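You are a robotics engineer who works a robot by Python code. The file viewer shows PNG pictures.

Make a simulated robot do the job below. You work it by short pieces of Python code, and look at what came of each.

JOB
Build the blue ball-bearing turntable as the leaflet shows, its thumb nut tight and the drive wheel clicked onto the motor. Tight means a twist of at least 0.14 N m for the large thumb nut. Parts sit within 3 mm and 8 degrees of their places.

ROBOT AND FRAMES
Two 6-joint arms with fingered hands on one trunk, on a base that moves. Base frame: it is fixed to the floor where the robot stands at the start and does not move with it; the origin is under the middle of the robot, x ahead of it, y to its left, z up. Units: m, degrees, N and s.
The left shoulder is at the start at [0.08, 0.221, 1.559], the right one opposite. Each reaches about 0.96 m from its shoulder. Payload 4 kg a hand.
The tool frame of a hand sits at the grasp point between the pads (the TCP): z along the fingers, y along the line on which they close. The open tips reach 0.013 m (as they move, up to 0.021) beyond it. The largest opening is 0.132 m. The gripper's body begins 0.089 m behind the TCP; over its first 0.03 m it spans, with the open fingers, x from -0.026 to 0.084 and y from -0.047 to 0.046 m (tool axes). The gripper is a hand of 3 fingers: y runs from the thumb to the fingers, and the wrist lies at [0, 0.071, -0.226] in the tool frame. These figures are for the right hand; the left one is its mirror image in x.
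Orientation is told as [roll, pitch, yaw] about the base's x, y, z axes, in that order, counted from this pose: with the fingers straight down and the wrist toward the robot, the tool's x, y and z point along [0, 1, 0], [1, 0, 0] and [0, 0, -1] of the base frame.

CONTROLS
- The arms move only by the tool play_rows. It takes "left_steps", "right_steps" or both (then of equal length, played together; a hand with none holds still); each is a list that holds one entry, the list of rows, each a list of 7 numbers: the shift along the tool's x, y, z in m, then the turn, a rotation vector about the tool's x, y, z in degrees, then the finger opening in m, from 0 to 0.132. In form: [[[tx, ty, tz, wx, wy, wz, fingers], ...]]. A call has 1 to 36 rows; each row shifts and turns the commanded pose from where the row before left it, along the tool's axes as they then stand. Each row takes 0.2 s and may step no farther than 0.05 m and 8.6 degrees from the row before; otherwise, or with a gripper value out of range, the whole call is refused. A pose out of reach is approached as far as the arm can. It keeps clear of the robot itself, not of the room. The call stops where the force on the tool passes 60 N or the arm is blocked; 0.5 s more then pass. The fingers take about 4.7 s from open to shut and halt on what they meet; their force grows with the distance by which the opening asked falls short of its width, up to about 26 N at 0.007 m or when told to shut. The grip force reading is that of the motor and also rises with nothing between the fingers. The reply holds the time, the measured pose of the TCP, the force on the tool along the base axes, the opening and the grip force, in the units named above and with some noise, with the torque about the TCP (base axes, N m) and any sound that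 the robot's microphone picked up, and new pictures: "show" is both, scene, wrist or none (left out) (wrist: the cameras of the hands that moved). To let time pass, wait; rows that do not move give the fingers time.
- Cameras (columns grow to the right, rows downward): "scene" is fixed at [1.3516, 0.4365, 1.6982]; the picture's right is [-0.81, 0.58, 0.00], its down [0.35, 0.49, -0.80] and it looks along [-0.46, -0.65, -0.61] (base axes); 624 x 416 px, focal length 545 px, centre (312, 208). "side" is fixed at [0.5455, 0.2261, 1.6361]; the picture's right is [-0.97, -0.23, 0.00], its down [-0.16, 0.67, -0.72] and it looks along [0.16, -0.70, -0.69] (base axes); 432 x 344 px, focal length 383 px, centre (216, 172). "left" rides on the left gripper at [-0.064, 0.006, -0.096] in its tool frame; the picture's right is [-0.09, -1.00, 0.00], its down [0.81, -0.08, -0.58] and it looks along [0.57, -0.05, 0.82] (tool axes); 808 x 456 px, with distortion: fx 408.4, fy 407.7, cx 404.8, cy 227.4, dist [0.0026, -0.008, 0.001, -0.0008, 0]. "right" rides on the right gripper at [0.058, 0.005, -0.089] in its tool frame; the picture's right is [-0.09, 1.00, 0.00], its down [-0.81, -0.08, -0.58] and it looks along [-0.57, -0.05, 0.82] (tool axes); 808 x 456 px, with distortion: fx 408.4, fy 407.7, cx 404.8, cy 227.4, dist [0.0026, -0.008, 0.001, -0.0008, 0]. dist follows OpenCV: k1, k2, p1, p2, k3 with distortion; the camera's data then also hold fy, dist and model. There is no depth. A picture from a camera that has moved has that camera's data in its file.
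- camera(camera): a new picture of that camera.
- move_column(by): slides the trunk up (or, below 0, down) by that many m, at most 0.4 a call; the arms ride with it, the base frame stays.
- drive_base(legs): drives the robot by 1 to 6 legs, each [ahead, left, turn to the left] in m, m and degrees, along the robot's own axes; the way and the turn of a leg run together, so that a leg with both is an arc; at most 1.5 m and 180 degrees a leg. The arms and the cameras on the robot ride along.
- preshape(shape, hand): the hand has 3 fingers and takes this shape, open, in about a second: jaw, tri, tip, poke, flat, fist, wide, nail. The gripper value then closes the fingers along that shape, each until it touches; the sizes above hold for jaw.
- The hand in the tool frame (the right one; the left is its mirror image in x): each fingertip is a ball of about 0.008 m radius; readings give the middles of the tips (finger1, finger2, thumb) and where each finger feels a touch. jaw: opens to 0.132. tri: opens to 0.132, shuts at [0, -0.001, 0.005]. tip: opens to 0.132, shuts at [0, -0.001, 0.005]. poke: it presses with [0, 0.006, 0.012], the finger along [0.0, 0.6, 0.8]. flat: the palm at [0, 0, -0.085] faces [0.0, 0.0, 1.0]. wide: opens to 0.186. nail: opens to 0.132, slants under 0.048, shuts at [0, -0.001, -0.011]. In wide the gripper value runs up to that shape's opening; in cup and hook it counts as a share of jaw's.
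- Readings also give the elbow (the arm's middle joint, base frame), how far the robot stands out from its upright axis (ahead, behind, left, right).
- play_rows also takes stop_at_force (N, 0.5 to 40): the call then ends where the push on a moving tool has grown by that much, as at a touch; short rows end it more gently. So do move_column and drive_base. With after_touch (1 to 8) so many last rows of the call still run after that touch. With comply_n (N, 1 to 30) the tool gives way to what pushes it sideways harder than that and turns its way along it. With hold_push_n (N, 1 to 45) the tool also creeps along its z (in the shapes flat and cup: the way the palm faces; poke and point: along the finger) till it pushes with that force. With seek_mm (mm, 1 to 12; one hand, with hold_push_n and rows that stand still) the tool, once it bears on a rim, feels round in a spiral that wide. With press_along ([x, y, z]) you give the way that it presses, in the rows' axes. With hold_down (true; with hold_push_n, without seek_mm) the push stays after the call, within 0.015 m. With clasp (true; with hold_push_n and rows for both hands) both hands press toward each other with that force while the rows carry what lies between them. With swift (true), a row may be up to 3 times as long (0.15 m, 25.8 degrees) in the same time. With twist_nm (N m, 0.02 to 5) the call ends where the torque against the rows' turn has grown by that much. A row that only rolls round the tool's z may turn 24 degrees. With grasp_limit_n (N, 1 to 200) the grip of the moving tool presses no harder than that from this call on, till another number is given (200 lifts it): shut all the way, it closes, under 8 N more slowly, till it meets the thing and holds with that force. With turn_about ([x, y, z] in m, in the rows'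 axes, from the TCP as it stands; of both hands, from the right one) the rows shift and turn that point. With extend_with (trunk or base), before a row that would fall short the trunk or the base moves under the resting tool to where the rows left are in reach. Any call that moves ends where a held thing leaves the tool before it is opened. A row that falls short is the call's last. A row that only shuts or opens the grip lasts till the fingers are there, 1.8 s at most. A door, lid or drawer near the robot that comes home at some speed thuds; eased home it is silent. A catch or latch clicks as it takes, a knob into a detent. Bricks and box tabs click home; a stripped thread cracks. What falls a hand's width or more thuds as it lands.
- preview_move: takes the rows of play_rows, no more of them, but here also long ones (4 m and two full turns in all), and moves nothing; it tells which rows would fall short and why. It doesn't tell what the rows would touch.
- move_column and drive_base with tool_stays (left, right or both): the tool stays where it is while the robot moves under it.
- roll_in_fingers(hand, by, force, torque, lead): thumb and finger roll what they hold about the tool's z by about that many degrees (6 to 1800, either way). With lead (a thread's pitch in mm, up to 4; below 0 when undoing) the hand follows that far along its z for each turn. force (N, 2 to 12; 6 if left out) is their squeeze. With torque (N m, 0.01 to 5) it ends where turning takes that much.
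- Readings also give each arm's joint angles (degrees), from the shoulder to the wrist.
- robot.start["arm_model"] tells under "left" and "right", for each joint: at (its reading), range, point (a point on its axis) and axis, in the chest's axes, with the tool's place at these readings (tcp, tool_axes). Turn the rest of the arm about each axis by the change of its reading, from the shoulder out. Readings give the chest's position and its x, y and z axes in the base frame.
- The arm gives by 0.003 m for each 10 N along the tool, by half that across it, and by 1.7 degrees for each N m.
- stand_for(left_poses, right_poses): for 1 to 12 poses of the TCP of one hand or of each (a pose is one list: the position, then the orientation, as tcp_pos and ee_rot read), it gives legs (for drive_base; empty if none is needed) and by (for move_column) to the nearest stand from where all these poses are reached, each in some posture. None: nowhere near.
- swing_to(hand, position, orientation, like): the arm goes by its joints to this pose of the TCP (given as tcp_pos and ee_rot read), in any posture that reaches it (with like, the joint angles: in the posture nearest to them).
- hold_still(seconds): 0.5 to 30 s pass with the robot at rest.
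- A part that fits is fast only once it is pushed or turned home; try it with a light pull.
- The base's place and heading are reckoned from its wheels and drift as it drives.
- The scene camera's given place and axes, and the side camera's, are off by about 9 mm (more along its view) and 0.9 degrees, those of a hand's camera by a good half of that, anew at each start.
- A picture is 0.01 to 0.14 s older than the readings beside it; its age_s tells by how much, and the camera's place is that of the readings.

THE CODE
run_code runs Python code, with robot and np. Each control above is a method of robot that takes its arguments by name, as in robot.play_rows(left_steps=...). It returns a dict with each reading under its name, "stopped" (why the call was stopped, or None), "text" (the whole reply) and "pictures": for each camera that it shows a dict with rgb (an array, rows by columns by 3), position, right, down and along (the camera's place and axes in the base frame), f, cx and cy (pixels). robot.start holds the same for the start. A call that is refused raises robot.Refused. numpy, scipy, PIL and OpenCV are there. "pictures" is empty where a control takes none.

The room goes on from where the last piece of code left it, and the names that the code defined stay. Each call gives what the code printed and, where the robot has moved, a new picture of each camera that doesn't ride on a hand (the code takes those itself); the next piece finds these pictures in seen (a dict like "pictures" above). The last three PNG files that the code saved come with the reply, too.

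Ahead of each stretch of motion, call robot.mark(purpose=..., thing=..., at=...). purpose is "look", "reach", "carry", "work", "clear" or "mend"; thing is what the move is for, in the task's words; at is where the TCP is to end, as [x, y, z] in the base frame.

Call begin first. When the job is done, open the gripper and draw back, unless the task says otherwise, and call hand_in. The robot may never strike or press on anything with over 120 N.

Request:
begin()

```text
The code runs in /workdir/runs/start0.
time: 0.0
left_tcp_pos: [0.5576, -0.1134, 0.9911]
left_ee_rot: [0.0, -0.1, 0.0]
left_force: [1.7, 0.7, 0.0]
left_ft_torque: [-0.02, 0.0, 0.0]
left_gripper_width: 0.1319
left_grasp_force: 0.0
left_shape: jaw
left_fingertips: [[-0.0121, 0.0732, 0.0045], [0.0115, 0.0736, 0.0049], [0.0001, -0.0748, 0.0038]]
left_joint angles: [-31.4, 55.8, 0.0, 13.0, 20.1, -103.3, 29.9]
left_elbow: [0.3636, 0.0463, 1.3798]
right_tcp_pos: [0.6003, -0.2219, 0.9419]
right_ee_rot: [0.1, 0.0, 0.0]
right_force: [-0.5, -0.4, -0.1]
right_ft_torque: [-0.01, 0.01, -0.01]
right_gripper_width: 0.132
right_grasp_force: 0.0
right_shape: jaw
right_fingertips: [[0.0123, 0.0743, 0.0047], [-0.0109, 0.074, 0.0053], [-0.0002, -0.0745, 0.0038]]
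right_joint angles: [0.0, 38.7, 0.0, 37.3, 0.0, -115.9, 0.0]
right_elbow: [0.3449, -0.2229, 1.2921]
trunk travel left (down, up): [-0.811, 0.029]
robot x, y, heading: [0.0009, 0.001, -0.1]
stands out: [0.726, 0.29, 0.318, 0.294]
chest position: [0.0045, -0.0011, 1.559]
chest axes: [[1.0, 0.0, -0.0036], [0.0, 1.0, 0.001], [0.0036, -0.001, 1.0]]
at 0 s; pictures: scene, side
```

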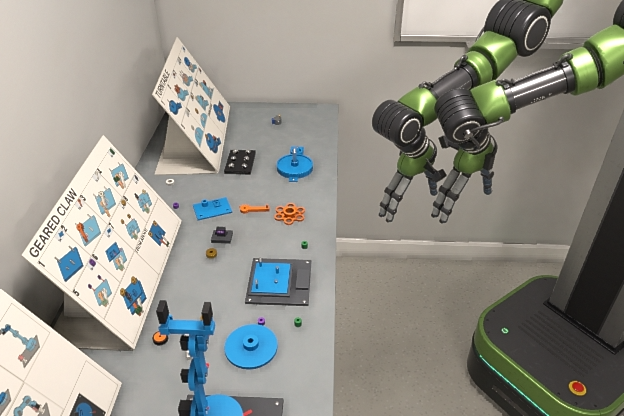

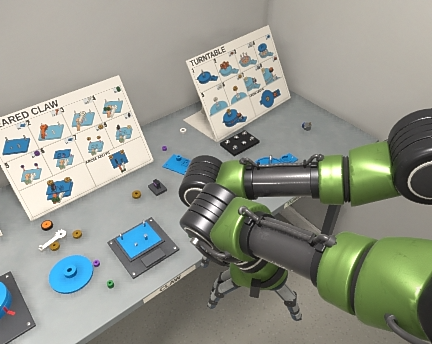

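```python
import numpy as np, cv2, json
from PIL import Image
def save(p, name, scale=1, box=None):
    im = p['rgb'] if isinstance(p, dict) else p
    im = np.asarray(im)
    if box: im = im[box[1]:box[3], box[0]:box[2]]
    if scale!=1: im = cv2.resize(im, None, fx=scale, fy=scale, interpolation=cv2.INTER_CUBIC)
    Image.fromarray(im).save(name)
print(robot.start.keys())
print({k:v for k,v in robot.start.items() if k not in('pictures','text')})
P=robot.start['pictures']
print({k:{a:b for a,b in v.items() if a!='rgb'} for k,v in P.items()})
L=robot.camera(camera='left'); Rr=robot.camera(camera='right')
print(L.keys())
save(P['scene'],'a.png',3,(130,20,350,260))
save(L['pictures']['left'],'b.png',1)
save(Rr['pictures']['right'],'c.png',1)
```

```text
dict_keys(['stopped', 'text', 'time', 'left_tcp_pos', 'left_ee_rot', 'left_force', 'left_ft_torque', 'left_gripper_width', 'left_grasp_force', 'left_shape', 'left_fingertips', 'left_joint angles', 'left_elbow', 'right_tcp_pos', 'right_ee_rot', 'right_force', 'right_ft_torque', 'right_gripper_width', 'right_grasp_force', 'right_shape', 'right_fingertips', 'right_joint angles', 'right_elbow', 'trunk travel left (down, up)', 'robot x, y, heading', 'stands out', 'chest position', 'chest axes', 'pictures', 'arm_model'])
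{'stopped': None, 'time': 0.0, 'left_tcp_pos': [0.5576, -0.1134, 0.9911], 'left_ee_rot': [0.0, -0.1, 0.0], 'left_force': [1.7, 0.7, 0.0], 'left_ft_torque': [-0.02, 0.0, 0.0], 'left_gripper_width': 0.1319, 'left_grasp_force': 0.0, 'left_shape': 'jaw', 'left_fingertips': [[-0.0121, 0.0732, 0.0045], [0.0115, 0.0736, 0.0049], [0.0001, -0.0748, 0.0038]], 'left_joint angles': [-31.4, 55.8, 0.0, 13.0, 20.1, -103.3, 29.9], 'left_elbow': [0.3636, 0.0463, 1.3798], 'right_tcp_pos': [0.6003, -0.2219, 0.9419], 'right_ee_rot': [0.1, 0.0, 0.0], 'right_force': [-0.5, -0.4, -0.1], 'right_ft_torque': [-0.01, 0.01, -0.01], 'right_gripper_width': 0.132, 'right_grasp_force': 0.0, 'right_shape': 'jaw', 'right_fingertips': [[0.0123, 0.0743, 0.0047], [-0.0109, 0.074, 0.0053], [-0.0002, -0.0745, 0.0038]], 'right_joint angles': [0.0, 38.7, 0.0, 37.3, 0.0, -115.9, 0.0], 'right_elbow': [0.3449, -0.2229, 1.2921], 'trunk travel left (down, up)': [-0.811, 0.029], 'robot x, y, heading': [0.0009, 0.001, -0.1], 'stands out': [0.726, 0.29, 0.318, 0.294], 'chest position': [0.0045, -0.0011, 1.559], 'chest axes': [[1.0, 0.0, -0.0036], [0.0, 1.0, 0.001], [0.0036, -0.001, 1.0]], 'arm_model': {'left': {'at': [-31.41, 55.81, 0.0, 12.99, 20.07, -103.31, 29.94], 'range': [[-107.0, 107.0], [-66.0, 124.0], [0.0, 0.0], [2.0, 147.0], [-164.0, 164.0], [-115.0, 115.0], [-172.0, 172.0]], 'point': [[0.0741, 0.2225, 0.1038], [0.0745, 0.2224, 0.0002], [0.1541, 0.1739, -0.0627], [0.358, 0.0495, -0.1779], [0.4337, 0.0034, -0.2526], [0.619, -0.1097, -0.3359], [0.5745, -0.1099, -0.3899]], 'axis': [[-0.0036, 0.001, 1.0], [-0.5211, -0.8535, -0.001], [0.0, 0.0, 0.0], [-0.5211, -0.8535, -0.001], [-0.797, 0.4863, 0.3582], [-0.3848, -0.866, 0.3195], [0.6365, 0.0018, 0.7713]], 'slides': [False, False, False, False, False, False, False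], 'tcp': [0.5502, -0.1102, -0.5621], 'tool_axes': [[-0.0003, 1.0, -0.0021], [1.0, 0.0003, 0.0082], [0.0082, -0.0021, -1.0]]}, 'right': {'at': [0.0, 38.75, 0.0, 37.32, 0.0, -115.93, 0.0], 'range': [[-107.0, 107.0], [-66.0, 124.0], [0.0, 0.0], [2.0, 147.0], [-164.0, 164.0], [-115.0, 115.0], [-172.0, 172.0]], 'point': [[0.0741, -0.2191, 0.1042], [0.0745, -0.2192, 0.0006], [0.1452, -0.2193, -0.0869], [0.3397, -0.2195, -0.2671], [0.437, -0.2196, -0.33], [0.6629, -0.2196, -0.3852], [0.6183, -0.2197, -0.4391]], 'axis': [[0.0036, -0.001, -1.0], [0.0, -1.0, 0.001], [0.0, 0.0, 0.0], [0.0, -1.0, 0.001], [0.9714, -0.0002, -0.2373], [0.0001, -1.0, 0.0011], [-0.6383, -0.0009, -0.7698]], 'slides': [False, False, False, False, False, False, False], 'tcp': [0.5936, -0.2199, -0.6112], 'tool_axes': [[0.0, 1.0, -0.0011], [1.0, 0.0, 0.0059], [0.0059, -0.0011, -1.0]]}}}
{'scene': {'position': array([1.3516, 0.4365, 1.6982]), 'right': array([-0.814 ,  0.5808,  0.    ]), 'down': array([ 0.3519,  0.4932, -0.7956]), 'along': array([-0.4621, -0.6476, -0.6059]), 'f': 545.3, 'cx': 312.0, 'cy': 208.0, 'age_s': 0.079}, 'right': {'position': array([ 0.6066, -0.1639,  1.0316]), 'right': array([ 0.9958, -0.092 , -0.0021]), 'down': array([-0.074 , -0.814 ,  0.5762]), 'along': array([-0.0547, -0.5735, -0.8173]), 'f': 408.4, 'cx': 404.8, 'cy': 227.4, 'fy': 407.7, 'dist': array([ 0.0026, -0.008 ,  0.001 , -0.0008,  0.    ]), 'model': 'radial', 'age_s': 0.082}, 'left': {'position': array([ 0.5631, -0.1763,  1.0868]), 'right': array([-9.958e-01, -9.150e-02, -8.000e-04]), 'down': array([-0.0753,  0.8144,  0.5755]), 'along': array([-0.0521,  0.5732, -0.8178]), 'f': 408.4, 'cx': 404.8, 'cy': 227.4, 'fy': 407.7, 'dist': array([ 0.0026, -0.008 ,  0.001 , -0.0008,  0.    ]), 'model': 'radial', 'age_s': 0.083}, 'side':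 {'position': array([0.5455, 0.2261, 1.6361]), 'right': array([-0.9742, -0.2258,  0.    ]), 'down': array([-0.156 ,  0.6729, -0.7231]), 'along': array([ 0.1633, -0.7044, -0.6908]), 'f': 383.4, 'cx': 216.0, 'cy': 172.0, 'age_s': 0.093}}
dict_keys(['stopped', 'text', 'taken', 'pictures'])
at 0 s; pictures: a.png, b.png, c.png
```

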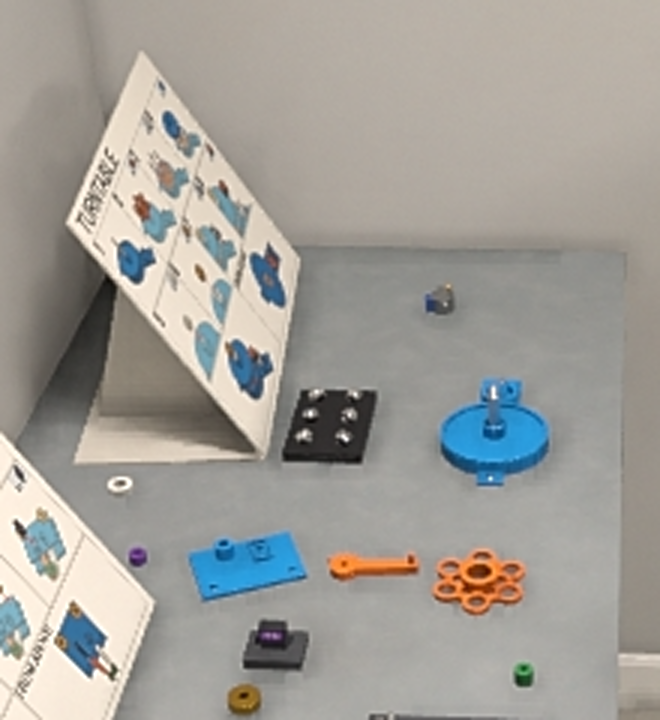

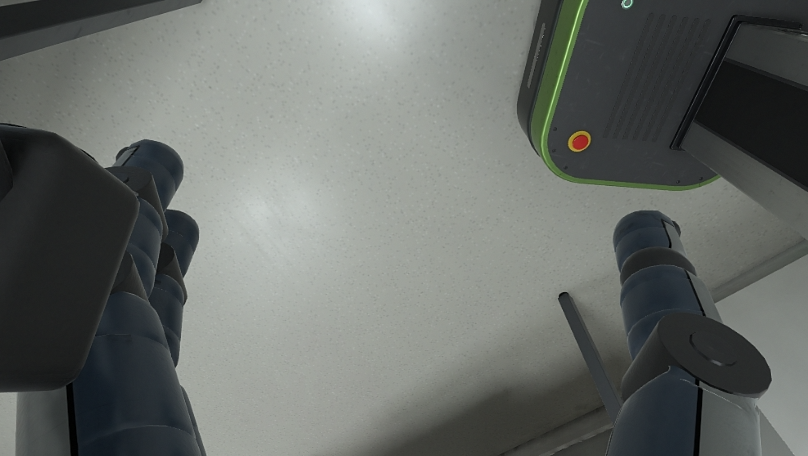

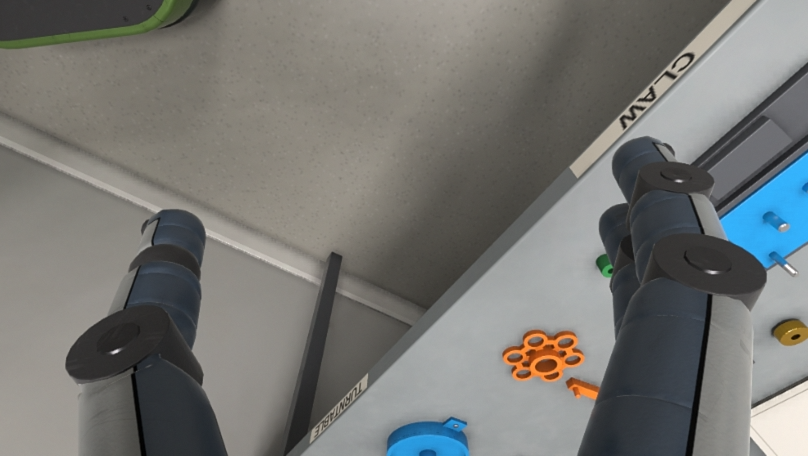

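```python
def grab(cam,n=6):
    ps=[robot.camera(camera=cam)['pictures'][cam] for _ in range(n)]
    p=dict(ps[-1]); p['rgb']=np.clip(np.mean([q['rgb'].astype(float) for q in ps],0)+.5,0,255).astype(np.uint8)
    for k in ('position','right','down','along'): p[k]=np.mean([q[k] for q in ps],0)
    return p
S0=grab('scene',8); D0=grab('side',8); R0=grab('right',4)
save(D0,'a.png',8,(180,20,300,150))
save(S0,'b.png',4,(120,220,340,416))
save(D0,'c.png',4,(0,130,220,344))
```

```text
at 0 s; pictures: a.png, b.png, c.png
```

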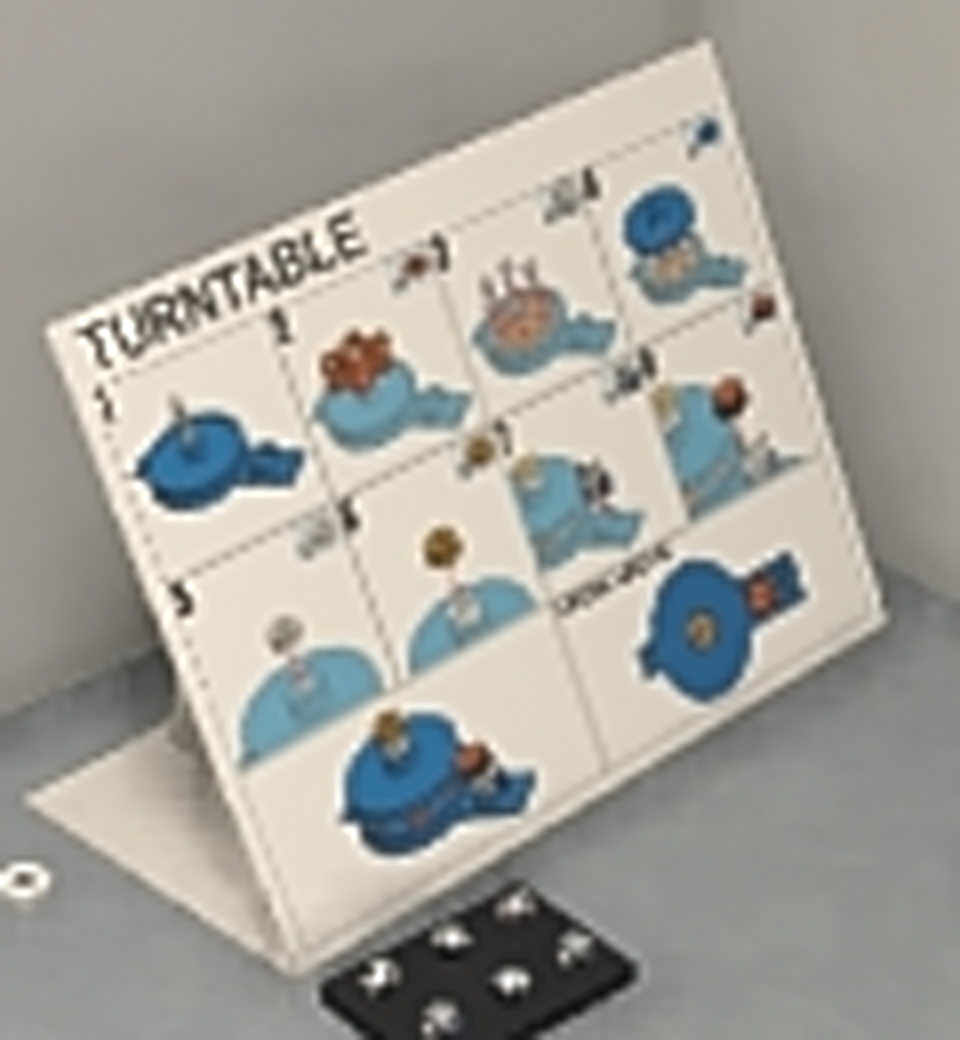

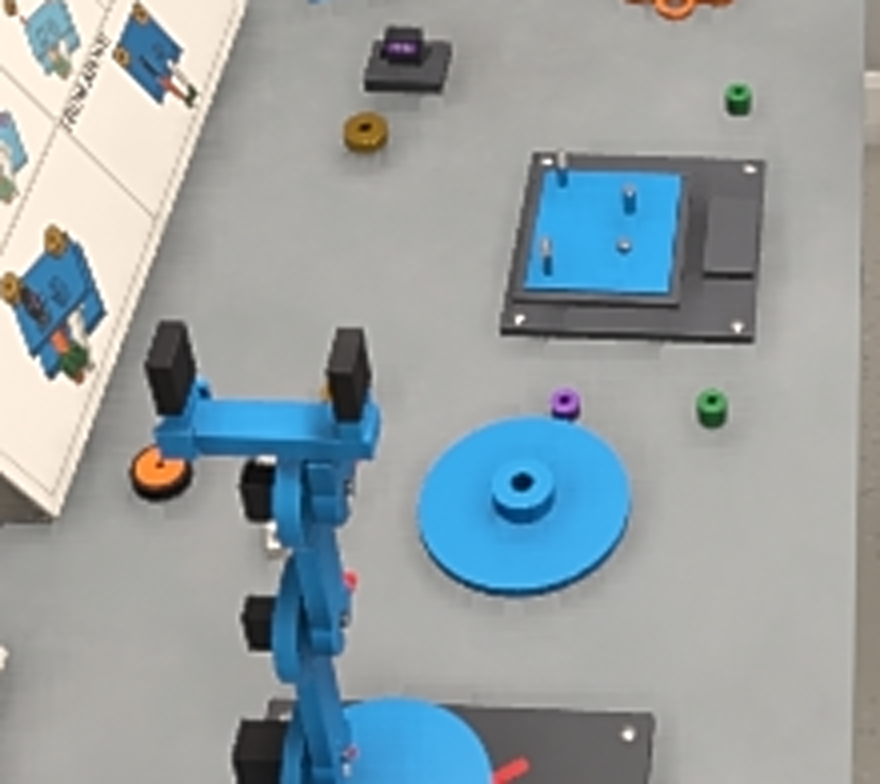

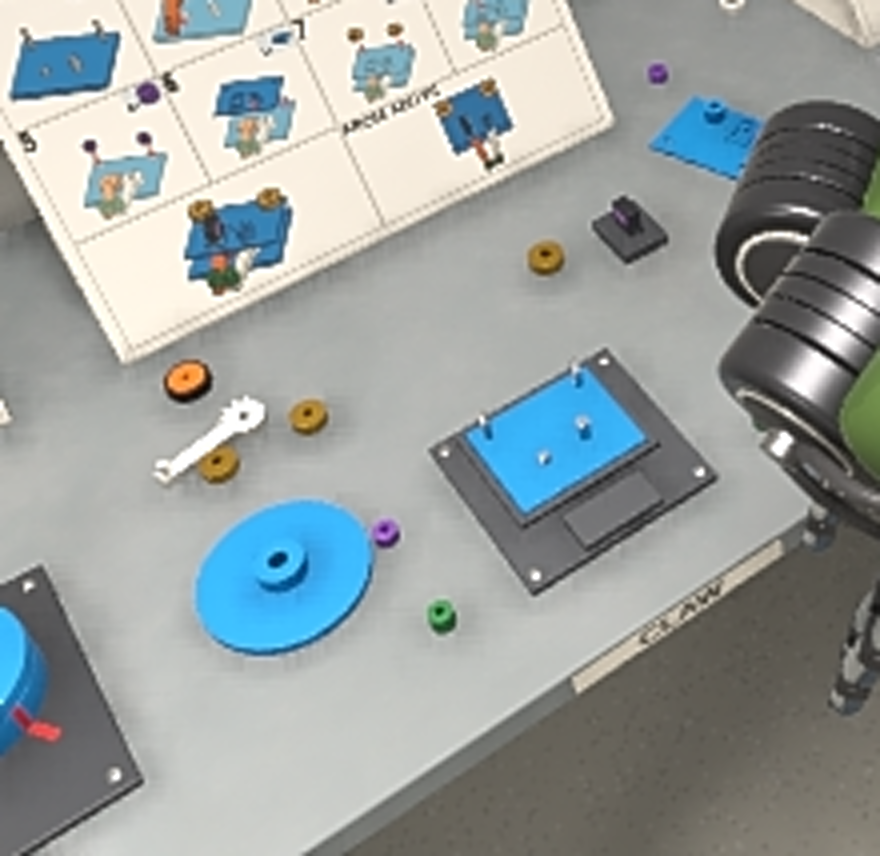

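```python
def ray(p,u,v):
    if 'dist' in p:
        K=np.array([[p['f'],0,p['cx']],[0,p['fy'],p['cy']],[0,0,1]])
        x,y=cv2.undistortPoints(np.array([[[u,v]]],float),K,np.array(p['dist']))[0,0]
    else: x=(u-p['cx'])/p['f']; y=(v-p['cy'])/p['f']
    d=np.array(p['along'])+x*np.array(p['right'])+y*np.array(p['down'])
    return np.array(p['position']),d/np.linalg.norm(d)
def onz(p,u,v,z):
    o,d=ray(p,u,v); return o+d*(z-o[2])/d[2]
def tri(*obs):
    A=np.zeros((3,3));b=np.zeros(3)
    rs=[ray(*o) for o in obs]
    for o,d in rs:
        M=np.eye(3)-np.outer(d,d);A+=M;b+=M@o
    X=np.linalg.solve(A,b)
    return X,[float(np.linalg.norm(np.cross(X-o,d))) for o,d in rs]
def proj(p,X):
    X=np.asarray(X,float); d=X-np.array(p['position']); z=d@np.array(p['along']); x=d@np.array(p['right'])/z; y=d@np.array(p['down'])/z
    if 'dist' in p:
        k1,k2,p1,p2,k3=p['dist']; r2=x*x+y*y; k=1+k1*r2+k2*r2*r2
        x,y=x*k+2*p1*x*y+p2*(r2+2*x*x), y*k+p1*(r2+2*y*y)+2*p2*x*y
    return np.stack([p['cx']+p['f']*x,p['cy']+p.get('fy',p['f'])*y],-1)
np.set_printoptions(precision=4,suppress=True,linewidth=150)
sb=lambda u,v:(120+u/4-.5,220+v/4-.5)
dc=lambda u,v:(u/4-.5,130+v/4-.5)
sa=lambda u,v:(130+u/3-.5,20+v/3-.5)
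da=lambda u,v:(180+u/8-.5,20+v/8-.5)
pairs={'nutA':(sb(366,128),dc(546,254)),'wheel':(sb(160,465),dc(187,377)),'platter':(sb(522,482),dc(279,559)),'green':(sb(712,401),dc(440,610)),'purple':(sb(565,399),dc(385,529)),
'scr1':(sb(547,161),dc(604,362)),'scr2':(sb(750,168),dc(700,472)),'scr3':(sb(738,327),dc(536,576)),'scr4':(sb(519,319),dc(445,453)),'scr5':(sb(628,734),dc(115,775)),
'washer':(sa(120,484),da(24,880)),'motor':(sa(441,299),(307,125)),'leafBL':(sa(263,459),da(290,976)),'leafBR':(sa(300,260),da(887,620)),'leafTL':(sa(67,222),da(45,320)),'leafTR':(sa(141,52),da(708,40)),'purple2':(sa(138,555),dc(657,73))}
for k,(a,b) in pairs.items(): print(k,*tri((S0,*a),(D0,*b)))
save(D0,'a.png',6,(200,100,340,190))
save(S0,'b.png',8,(215,105,335,230))
save(R0,'c.png',3,(360,280,680,456))
```

```text
nutA [ 0.9687 -0.5136  0.7889] [0.015521087808431066, 0.01552108780843098]
wheel [ 1.1751 -0.3463  0.7835] [0.01455490051498202, 0.01455490051498177]
platter [ 1.0299 -0.2188  0.7955] [0.013549596442200771, 0.013549596442200874]
green [ 0.9174 -0.2105  0.7909] [0.013319365588869606, 0.013319365588869736]
purple [ 0.9794 -0.26    0.7864] [0.01413612718545266, 0.014136127185452483]
scr1 [ 0.8905 -0.4271  0.7846] [0.015820840338058906, 0.01582084033805903]
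scr2 [ 0.7938 -0.3499  0.7862] [0.015067334443618755, 0.015067334443618846]
scr3 [ 0.8717 -0.2511  0.7835] [0.014063302289566393, 0.014063302289566601]
scr4 [ 0.9688 -0.3275  0.7826] [0.014677104606552156, 0.014677104606552109]
scr5 [ 1.0586 -0.0742  0.7808] [0.01231364118751342, 0.012313641187513413]
washer [ 0.925  -0.8619  0.7841] [0.018130991400064935, 0.018130991400064866]
motor [ 0.4786 -0.9813  0.7942] [0.01900897610472868, 0.019008976104728948]
leafBL [ 0.7898 -0.8236  0.7821] [0.0179888741339919, 0.017988874133991948]
leafBR [ 0.5556 -1.1757  0.7844] [0.020170487745693074, 0.020170487745692814]
leafTL [ 0.9141 -0.9097  1.0393] [0.016273296291560352, 0.016273296291560446]
leafTR [ 0.6828 -1.2625  1.0387] [0.01907600834079729, 0.019076008340797358]
purple2 [ 0.9585 -0.7456  0.7844] [0.017627316331159215, 0.017627316331158875]
at 0 s; pictures: a.png, b.png, c.png
```

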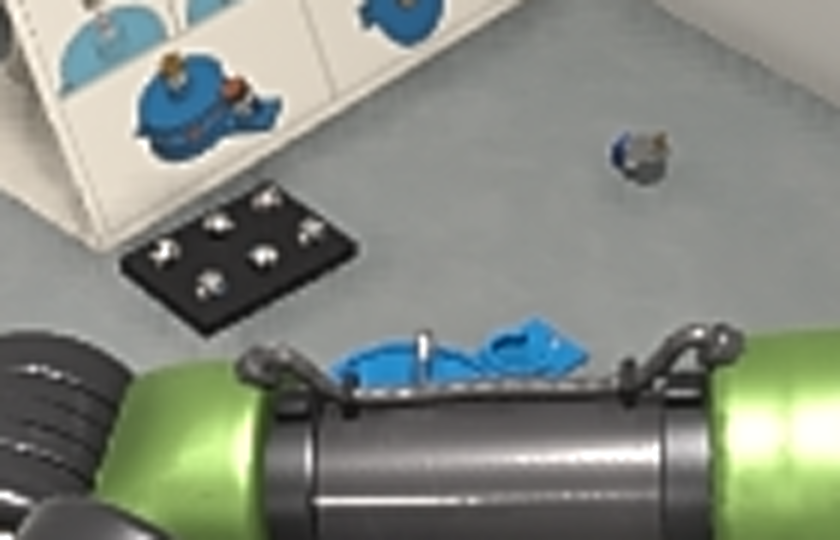

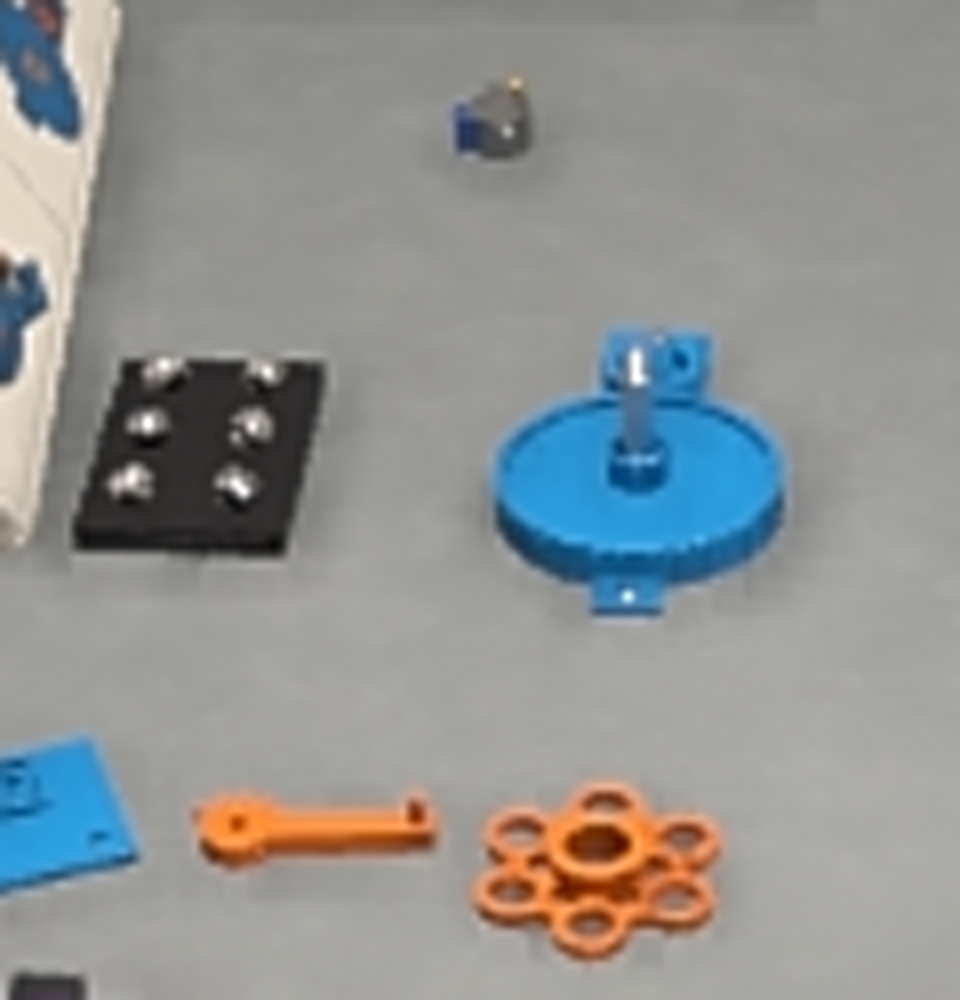

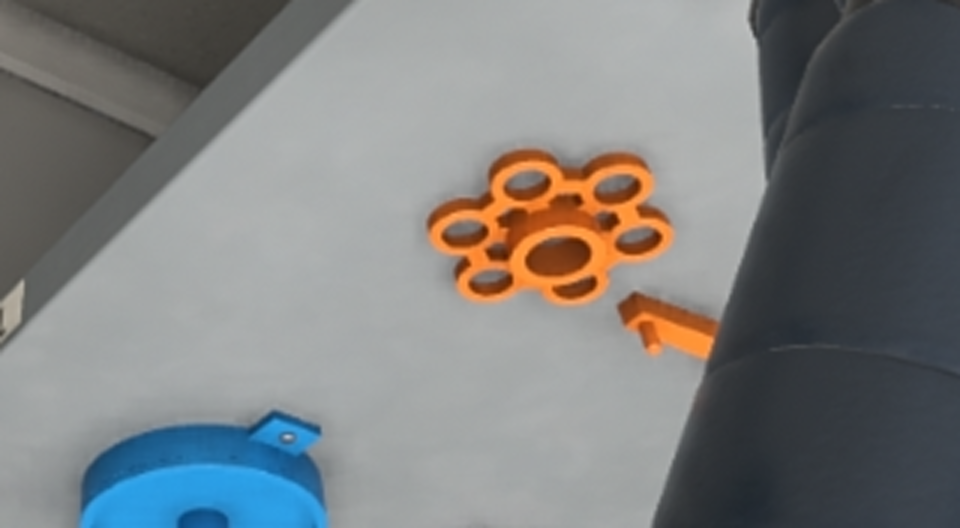

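```python
save(S0,'a.png',6,(360,130,510,235))
save(D0,'b.png',6,(180,240,320,335))
save(R0,'c.png',3,(540,60,808,400))
from scipy.spatial.transform import Rotation as Rot
R00=np.array([[0,1,0],[1,0,0],[0,0,-1.]]).T
def Rof(rpy): return Rot.from_euler('xyz',rpy,degrees=True).as_matrix()@R00
def rpyof(R): return Rot.from_matrix(R@R00.T).as_euler('xyz',degrees=True)
st=robot.start
for h in('left','right'):
    for t in st[h+'_fingertips']:
        X=np.array(st[h+'_tcp_pos'])+Rof(st[h+'_ee_rot'])@np.array(t)
        print(h,X,(proj(S0,X)+.5-[360,130])*6,(proj(D0,X)+.5-[180,240])*6)
```

```text
left [ 0.6308 -0.1255  0.9867] [469.979  573.1529] [206.9648 306.5185]
left [ 0.6312 -0.1019  0.9863] [519.647  610.1184] [187.7222 376.6107]
left [ 0.4828 -0.1133  0.9872] [782.9207 440.1805] [686.8563 446.5093]
right [ 0.6746 -0.2096  0.9372] [197.4795 604.2116] [141.2861 139.8835]
right [ 0.6743 -0.2328  0.9366] [155.4324 572.5986] [158.2323  86.8856]
right [ 0.5258 -0.2221  0.9381] [462.0987 443.453 ] [567.5148 191.9287]
at 0 s; pictures: a.png, b.png, c.png
```

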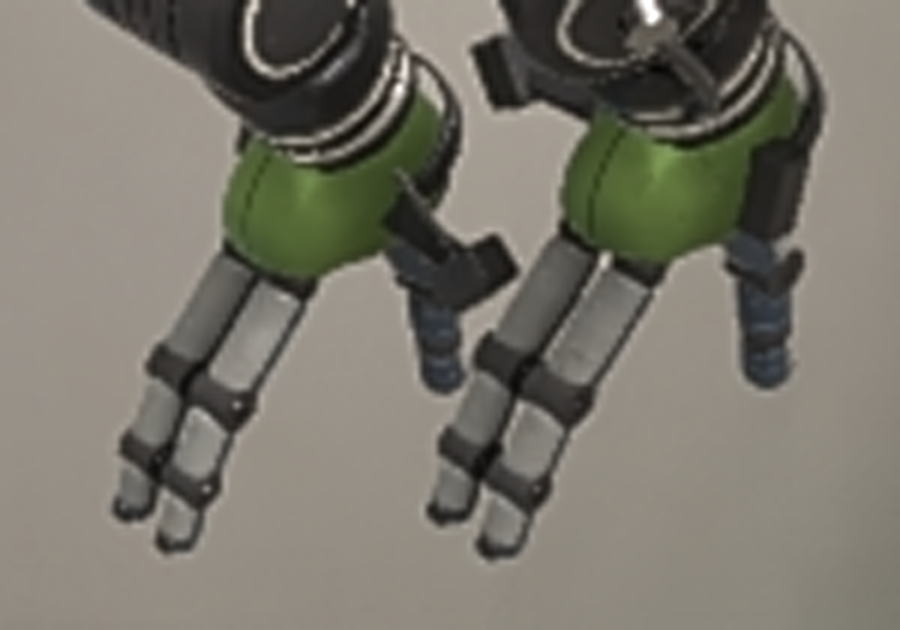

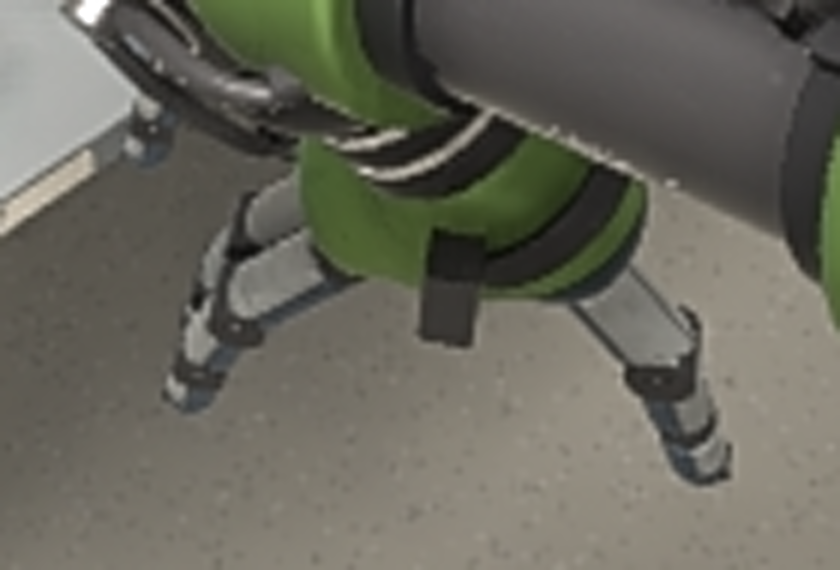

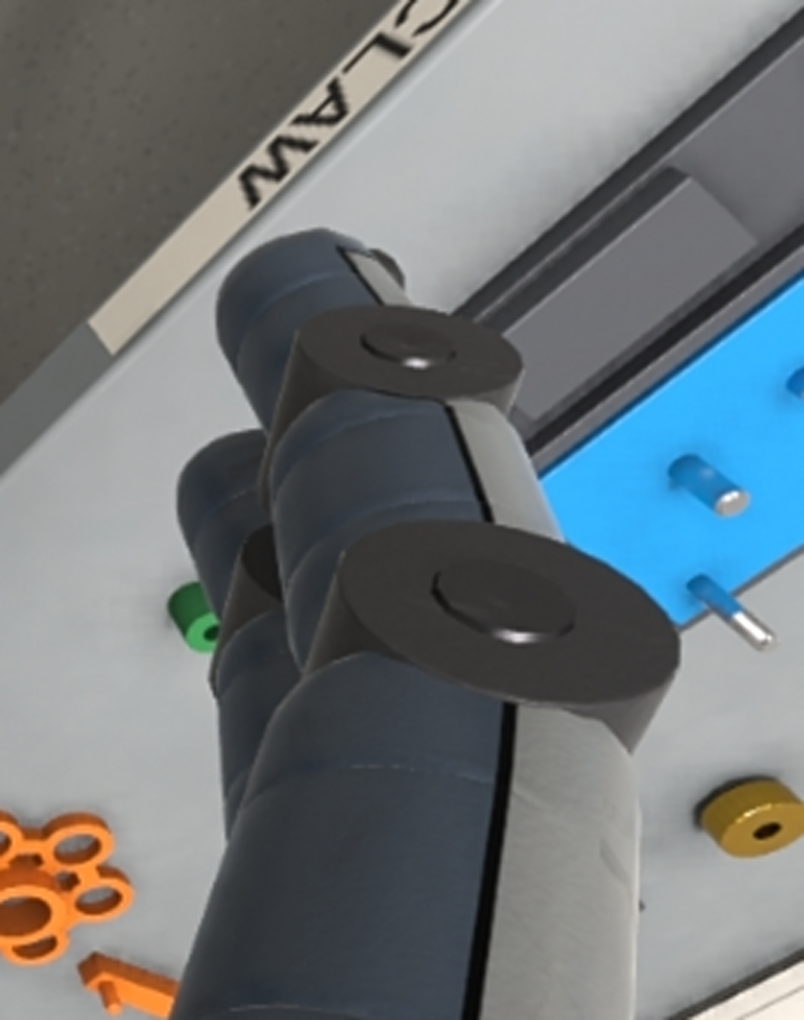

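```python
from scipy.optimize import least_squares
def crop(x0,y0,s): return lambda u,v:(x0+u/s-.5,y0+v/s-.5)
fa=crop(360,130,6); fb=crop(180,240,6); fc=crop(540,60,3); fr=crop(360,280,3); s8=crop(215,105,8); d6=crop(200,100,6)
def corr(p,x):
    q=dict(p); Rm=Rot.from_rotvec(x[3:6]).as_matrix()
    q['position']=np.array(p['position'])+x[:3]
    for k in('right','down','along'): q[k]=Rm@np.array(p[k])
    return q
tips={h:[np.array(st[h+'_tcp_pos'])+Rof(st[h+'_ee_rot'])@np.array(t) for t in st[h+'_fingertips']] for h in('left','right')}
ctrl=[('S',tips['left'][0],fa(452,503)),('S',tips['left'][1],fa(502,538)),('S',tips['left'][2],fa(766,368)),('S',tips['right'][0],fa(180,532)),('S',tips['right'][1],fa(135,501)),('S',tips['right'][2],fa(442,372)),
('D',tips['left'][1],fb(190,388)),('D',tips['left'][2],fb(702,457)),('D',tips['right'][0],fb(145,147))]
O={k:{'S':a,'D':b} for k,(a,b) in pairs.items()}
O['motor']={'S':s8(500,120),'D':d6(643,157)}
O['nutA']['R']=fc(767,829)
O['green2']={'S':sb(738,93),'R':fc(211,634)}
O['pin']={'S':sb(629,191),'R':fc(731,500),'D':dc(583,421)}
O['stud']={'S':sb(561,153),'R':fc(763,638),'D':dc(574,364)}
O['label']={'R':fc(115,354),'D':dc(779,541)}
O['cage']={'S':s8(604,843),'R':fr(558,256)}
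O['bscrew']={'S':s8(627,596),'R':fr(287,437)}
O['post']={'S':s8(636,345),'D':d6(424,332)}
O['tray1']={'S':s8(76,535),'D':d6(120,262)};O['tray2']={'S':s8(287,538),'D':d6(205,323)};O['tray3']={'S':s8(326,363),'D':d6(360,243)};O['tray4']={'S':s8(125,360),'D':d6(273,180)}
keys=list(O); C0={'S':S0,'D':D0,'R':R0}
def res(x):
    C={c:corr(C0[c],x[6*i:6*i+6]) for i,c in enumerate('SDR')}
    r=[]
    for i,s in enumerate((1,1,.55)): r+=list(x[6*i:6*i+3]/(.007*s))+list(x[6*i+3:6*i+6]/np.radians(.7*s))
    for c,X,uv in ctrl: r+=list((proj(C[c],X)-uv)/.6)
    for j,k in enumerate(keys):
        for c,uv in O[k].items(): r+=list((proj(C[c],x[18+3*j:21+3*j])-uv)/.5)
    return np.array(r)
x0=np.concatenate([np.zeros(18)]+[tri(*[(C0[c],*uv) for c,uv in O[k].items()])[0] for k in keys])
sol=least_squares(res,x0); print(sol.cost)
xS,xD=sol.x[:6],sol.x[6:12]
for i in range(3): print(sol.x[6*i:6*i+3],np.degrees(sol.x[6*i+3:6*i+6]))
W={k:sol.x[18+3*j:21+3*j] for j,k in enumerate(keys)}
Sc=corr(S0,xS); Dc=corr(D0,xD)
zt=np.mean([W['leafBL'][2],W['leafBR'][2],W['label'][2]])
e1=onz(Sc,338,103,zt); e2=onz(Sc,333,415,zt); print(e1,e2,np.degrees(np.arctan2(*(e2-e1)[1::-1])))
hd=np.arctan2(*(e2-e1)[1::-1])-np.pi/2
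RB=Rot.from_euler('z',hd).as_matrix()
for k in keys: print(k,W[k],RB.T@W[k])
print('edge',RB.T@e1,RB.T@e2)
for n,uv in (('nutB',dc(308,413)),('nutC',dc(218,461))): W[n]=onz(Dc,*uv,W['nutA'][2]); print(n,W[n],RB.T@W[n])
```

```text
16.390098547407185
[ 0.0013 -0.0003 -0.0046] [ 1.0407 -0.4018 -0.2647]
[ 0.0029 -0.0065 -0.0074] [-0.0086 -0.1016 -0.1957]
[0.0003 0.0093 0.0061] [-0.0909 -0.2525  0.0597]
[ 0.2118 -0.9762  0.7514] [0.9882 0.0054 0.7514] 51.657105903714104
nutA [ 0.9711 -0.5152  0.7669] [1.0812 0.1984 0.7669]
wheel [ 1.18   -0.349   0.7618] [1.142  0.4583 0.7618]
platter [ 1.034  -0.2195  0.7745] [0.9472 0.4693 0.7745]
green [ 0.9207 -0.2106  0.7693] [0.8528 0.406  0.7693]
purple [ 0.983  -0.2608  0.7647] [0.9327 0.4053 0.7647]
scr1 [ 0.8926 -0.4287  0.7616] [0.966  0.2175 0.7616]
scr2 [ 0.7955 -0.3507  0.7631] [0.8414 0.2184 0.7631]
scr3 [ 0.8745 -0.2514  0.7612] [0.8419 0.3454 0.7612]
scr4 [ 0.972  -0.3287  0.7604] [0.9663 0.3452 0.7604]
scr5 [ 1.0638 -0.0737  0.7602] [0.8801 0.6022 0.7602]
washer [ 0.9255 -0.8658  0.7587] [ 1.263  -0.1049  0.7587]
motor [ 0.477  -0.978   0.7675] [ 0.9808 -0.4711  0.7675]
leafBL [ 0.7895 -0.8265  0.7565] [ 1.132  -0.1584  0.7565]
leafBR [ 0.5528 -1.1781  0.7557] [ 1.1644 -0.5811  0.7557]
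leafTL [ 0.913  -0.9109  1.018 ] [ 1.2811 -0.148   1.018 ]
leafTR [ 0.6802 -1.2609  1.0143] [ 1.3157 -0.567   1.0143]
purple2 [ 0.9596 -0.7493  0.7598] [1.2175 0.0076 0.7598]
green2 [ 0.7649 -0.4074  0.768 ] [0.8527 0.155  0.768 ]
pin [ 0.8783 -0.3576  0.7853] [0.9107 0.2644 0.7853]
stud [ 0.8986 -0.3991  0.7933] [0.9524 0.2444 0.7933]
label [ 0.734  -0.3257  0.742 ] [0.7778 0.1999 0.742 ]
cage [ 0.7219 -0.5337  0.7702] [0.8973 0.0293 0.7702]
bscrew [ 0.6254 -0.6626  0.7595] [ 0.9016 -0.1317  0.7595]
post [ 0.5863 -0.7119  0.8293] [ 0.9015 -0.1946  0.8293]
tray1 [ 0.7729 -0.8136  0.7615] [ 1.1109 -0.1586  0.7615]
tray2 [ 0.7119 -0.7624  0.7661] [ 1.0314 -0.1563  0.7661]
tray3 [ 0.6364 -0.8585  0.7646] [ 1.0317 -0.2785  0.7646]
tray4 [ 0.6978 -0.9115  0.7614] [ 1.1128 -0.282   0.7614]
edge [ 0.7717 -0.6342  0.7514] [0.7717 0.6173 0.7514]
nutB [ 1.0763 -0.3348  0.7669] [1.0518 0.4051 0.7669]
nutC [ 1.1165 -0.2841  0.7669] [1.052  0.4698 0.7669]
at 0 s; pictures: none, as the robot has not moved
```

```python
D1=grab('side',24); S1=grab('scene',16)
def patch(p,u,v,r,s):
    M=np.array([[1/s,0,u-r+.5/s],[0,1/s,v-r+.5/s]])
    return cv2.warpAffine(p['rgb'],M,(int(2*r*s),int(2*r*s)),flags=cv2.INTER_CUBIC|cv2.WARP_INVERSE_MAP)
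row1=np.hstack([patch(D1,*proj(Dc,W[k]),10,12) for k in('nutA','nutB','nutC','washer','wheel')])
row2=np.hstack([patch(S1,*proj(Sc,W[k]),10,12) for k in('nutA','nutB','nutC','washer','wheel')])
save(np.vstack([row1,row2]),'a.png')
def rectify(p,TL,TR,BL,w=1260,h=900):
    a,b=np.meshgrid(np.linspace(0,1,w),np.linspace(0,1,h))
    X=TL+a[...,None]*(TR-TL)+b[...,None]*(BL-TL)
    uv=proj(p,X).astype(np.float32)
    return cv2.remap(p['rgb'],uv[...,0],uv[...,1],cv2.INTER_CUBIC)
save(rectify(corr(D1,xD),W['leafTL'],W['leafTR'],W['leafBL']),'b.png')
save(S1,'c.png',2)
```

```text
at 0 s; pictures: a.png, b.png, c.png
```

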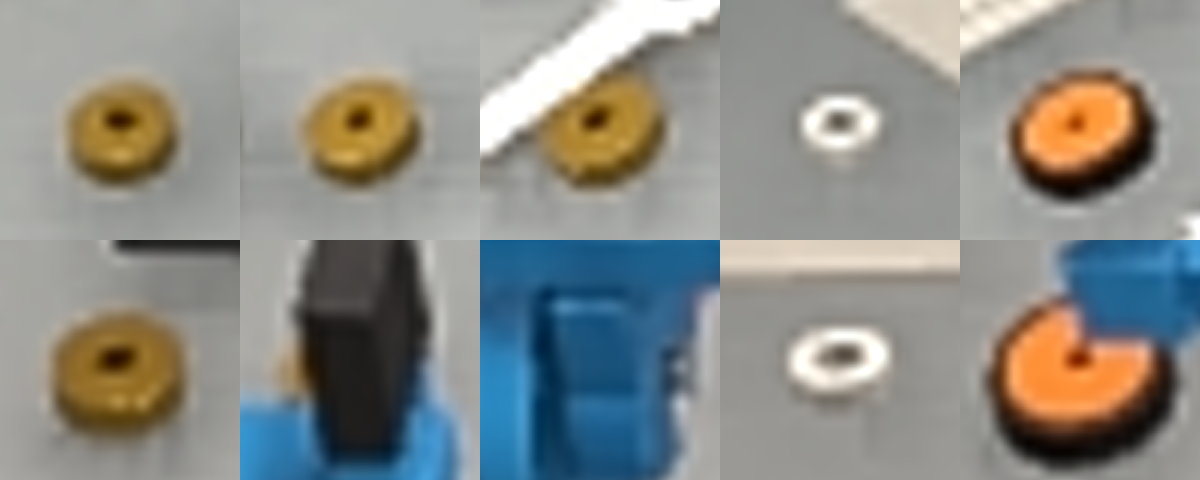

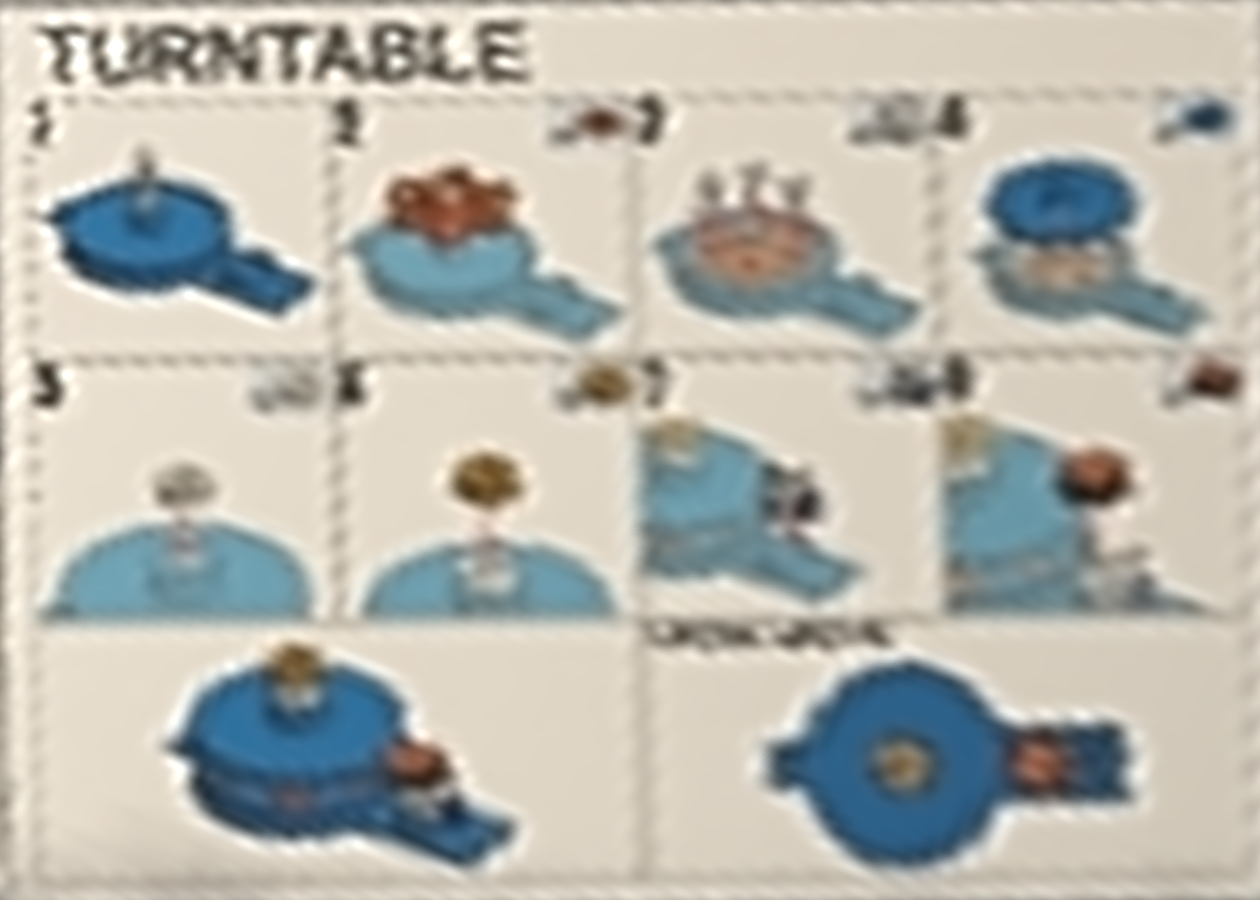

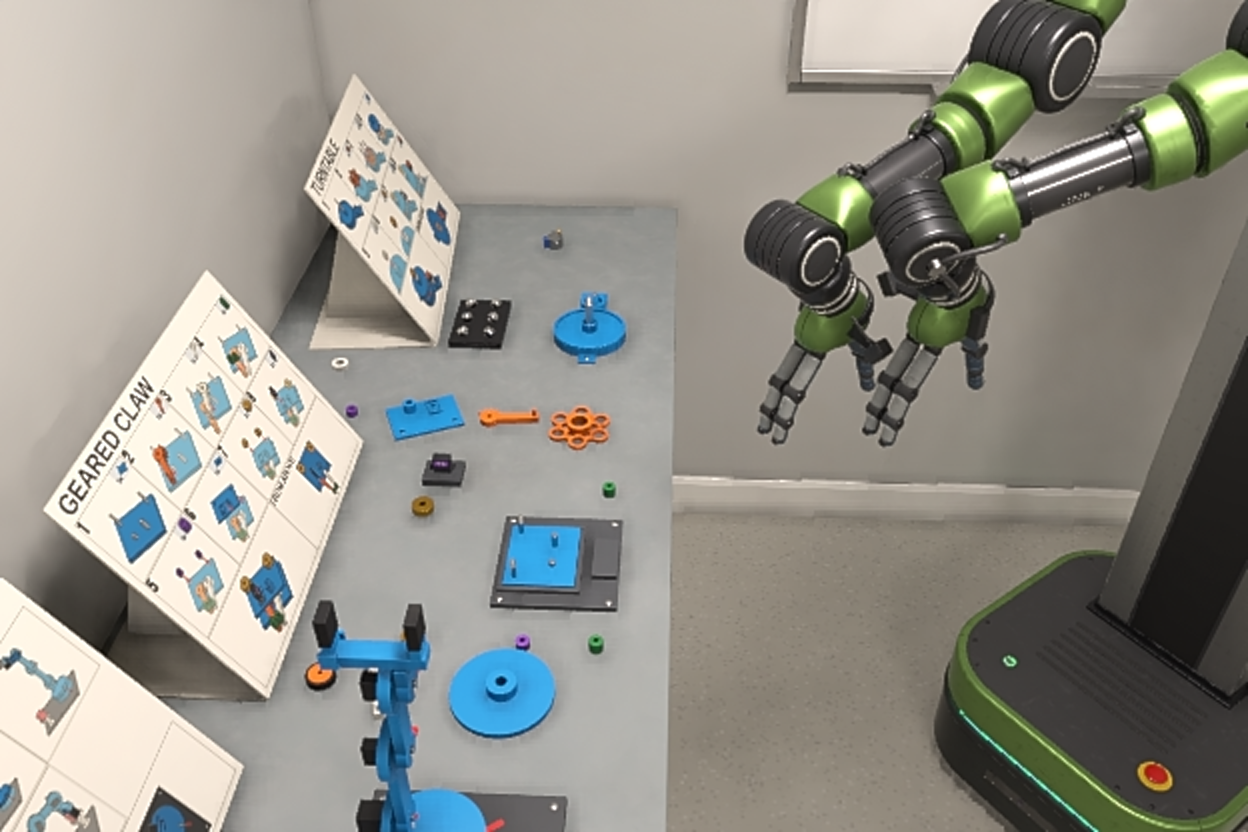

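```python
AM=st['arm_model']
def rotm(a,t):
    a=np.asarray(a,float);a=a/np.linalg.norm(a);K=np.array([[0,-a[2],a[1]],[a[2],0,-a[0]],[-a[1],a[0],0]]);return np.eye(3)+np.sin(t)*K+(1-np.cos(t))*K@K
JI=[0,1,3,4,5,6]
def fk(h,q):
    m=AM[h];Rm=np.eye(3);t=np.zeros(3);pts=[];axs=[]
    for i,qi in zip(JI,q):
        p=np.array(m['point'][i]);a=np.array(m['axis'][i])
        pts.append(Rm@p+t);axs.append(Rm@a)
        Ri=rotm(a,np.radians(qi-m['at'][i]))
        t=Rm@(p-Ri@p)+t;Rm=Rm@Ri
    return Rm@np.array(m['tcp'])+t,Rm@np.array(m['tool_axes']).T,np.array(pts),np.array(axs)
LIM=np.array([AM['left']['range'][i] for i in JI])
def ik(h,p,Rt,q0):
    q=np.array(q0,float)
    for it in range(60):
        t,Rm,pts,axs=fk(h,q)
        e=np.concatenate([p-t,.3*Rot.from_matrix(Rt@Rm.T).as_rotvec()])
        if np.linalg.norm(e)<1e-4:break
        J=np.vstack([np.cross(axs,t-pts).T,.3*axs.T])
        dq=np.linalg.solve(J.T@J+1e-5*np.eye(6),J.T@e)
        dq*=min(1,.3/np.abs(dq).max());q+=np.degrees(dq); q[2]=max(q[2],0.5)
    return q,np.linalg.norm(e)
def margin(q): return np.minimum(q-LIM[:,0],LIM[:,1]-q).min()
def tryb(h,stand,p,yaw,pitch=0,roll=0):
    q,e=ik(h,np.array(p)-stand,Rof([roll,pitch,yaw]),[0,50,70,0,-100,0]); return q,e
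for zc in(1.56,1.45,1.35,1.25,1.15):
  for x in(.3,.4,.5,.6,.7):
    q,e=tryb('right',np.array([0,0,zc]),[x,-.22,.77],0); print(zc,x,q.round(0),round(e,3))
```

```text
1.56 0.3 [   0.   -5.   68.    0. -103.   -0.] 0.0
1.56 0.4 [  0.  13.  46.   0. -99.  -0.] 0.0
1.56 0.5 [  0.  36.  10.   0. -87.  -0.] 0.037
1.56 0.6 [  0.  35.  24.   0. -98.  -0.] 0.1
1.56 0.7 [  0.  49.   4.   0. -92.  -0.] 0.173
1.45 0.3 [   0.  -12.   95.    0. -123.   -0.] 0.0
1.45 0.4 [   0.    4.   79.    0. -122.   -0.] 0.0
1.45 0.5 [   0.   22.   54.    0. -116.   -0.] 0.0
1.45 0.6 [   0.   41.   25.    0. -105.   -0.] 0.029
1.45 0.7 [   0.   53.    8.    0. -100.   -0.] 0.113
1.35 0.3 [   0.  -13.  113.    0. -139.   -0.] 0.0
1.35 0.4 [   0.    2.   97.    0. -139.   -0.] 0.0
1.35 0.5 [   0.   18.   77.    0. -135.   -0.] 0.0
1.35 0.6 [   0.   38.   44.    0. -122.   -0.] 0.0
1.35 0.7 [   0.   54.   18.    0. -112.   -0.] 0.063
1.25 0.3 [   0.  -10.  127.   -0. -157.   -0.] 0.0
1.25 0.4 [   0.    5.  111.    0. -156.   -0.] 0.0
1.25 0.5 [   0.   20.   91.    0. -151.   -0.] 0.0
1.25 0.6 [   0.   36.   64.    0. -140.   -0.] 0.0
1.25 0.7 [   0.   61.   18.    0. -119.   -0.] 0.024
1.15 0.3 [   0.   -1.  137.   -0. -176.   -0.] 0.0
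1.15 0.4 [   0.   12.  120.   -0. -172.   -0.] 0.0
1.15 0.5 [   0.   25.  100.    0. -165.   -0.] 0.0
1.15 0.6 [   0.   40.   75.    0. -155.   -0.] 0.0
1.15 0.7 [   0.   63.   29.    0. -133.   -0.] 0.0
at 0 s; pictures: none, as the robot has not moved
```

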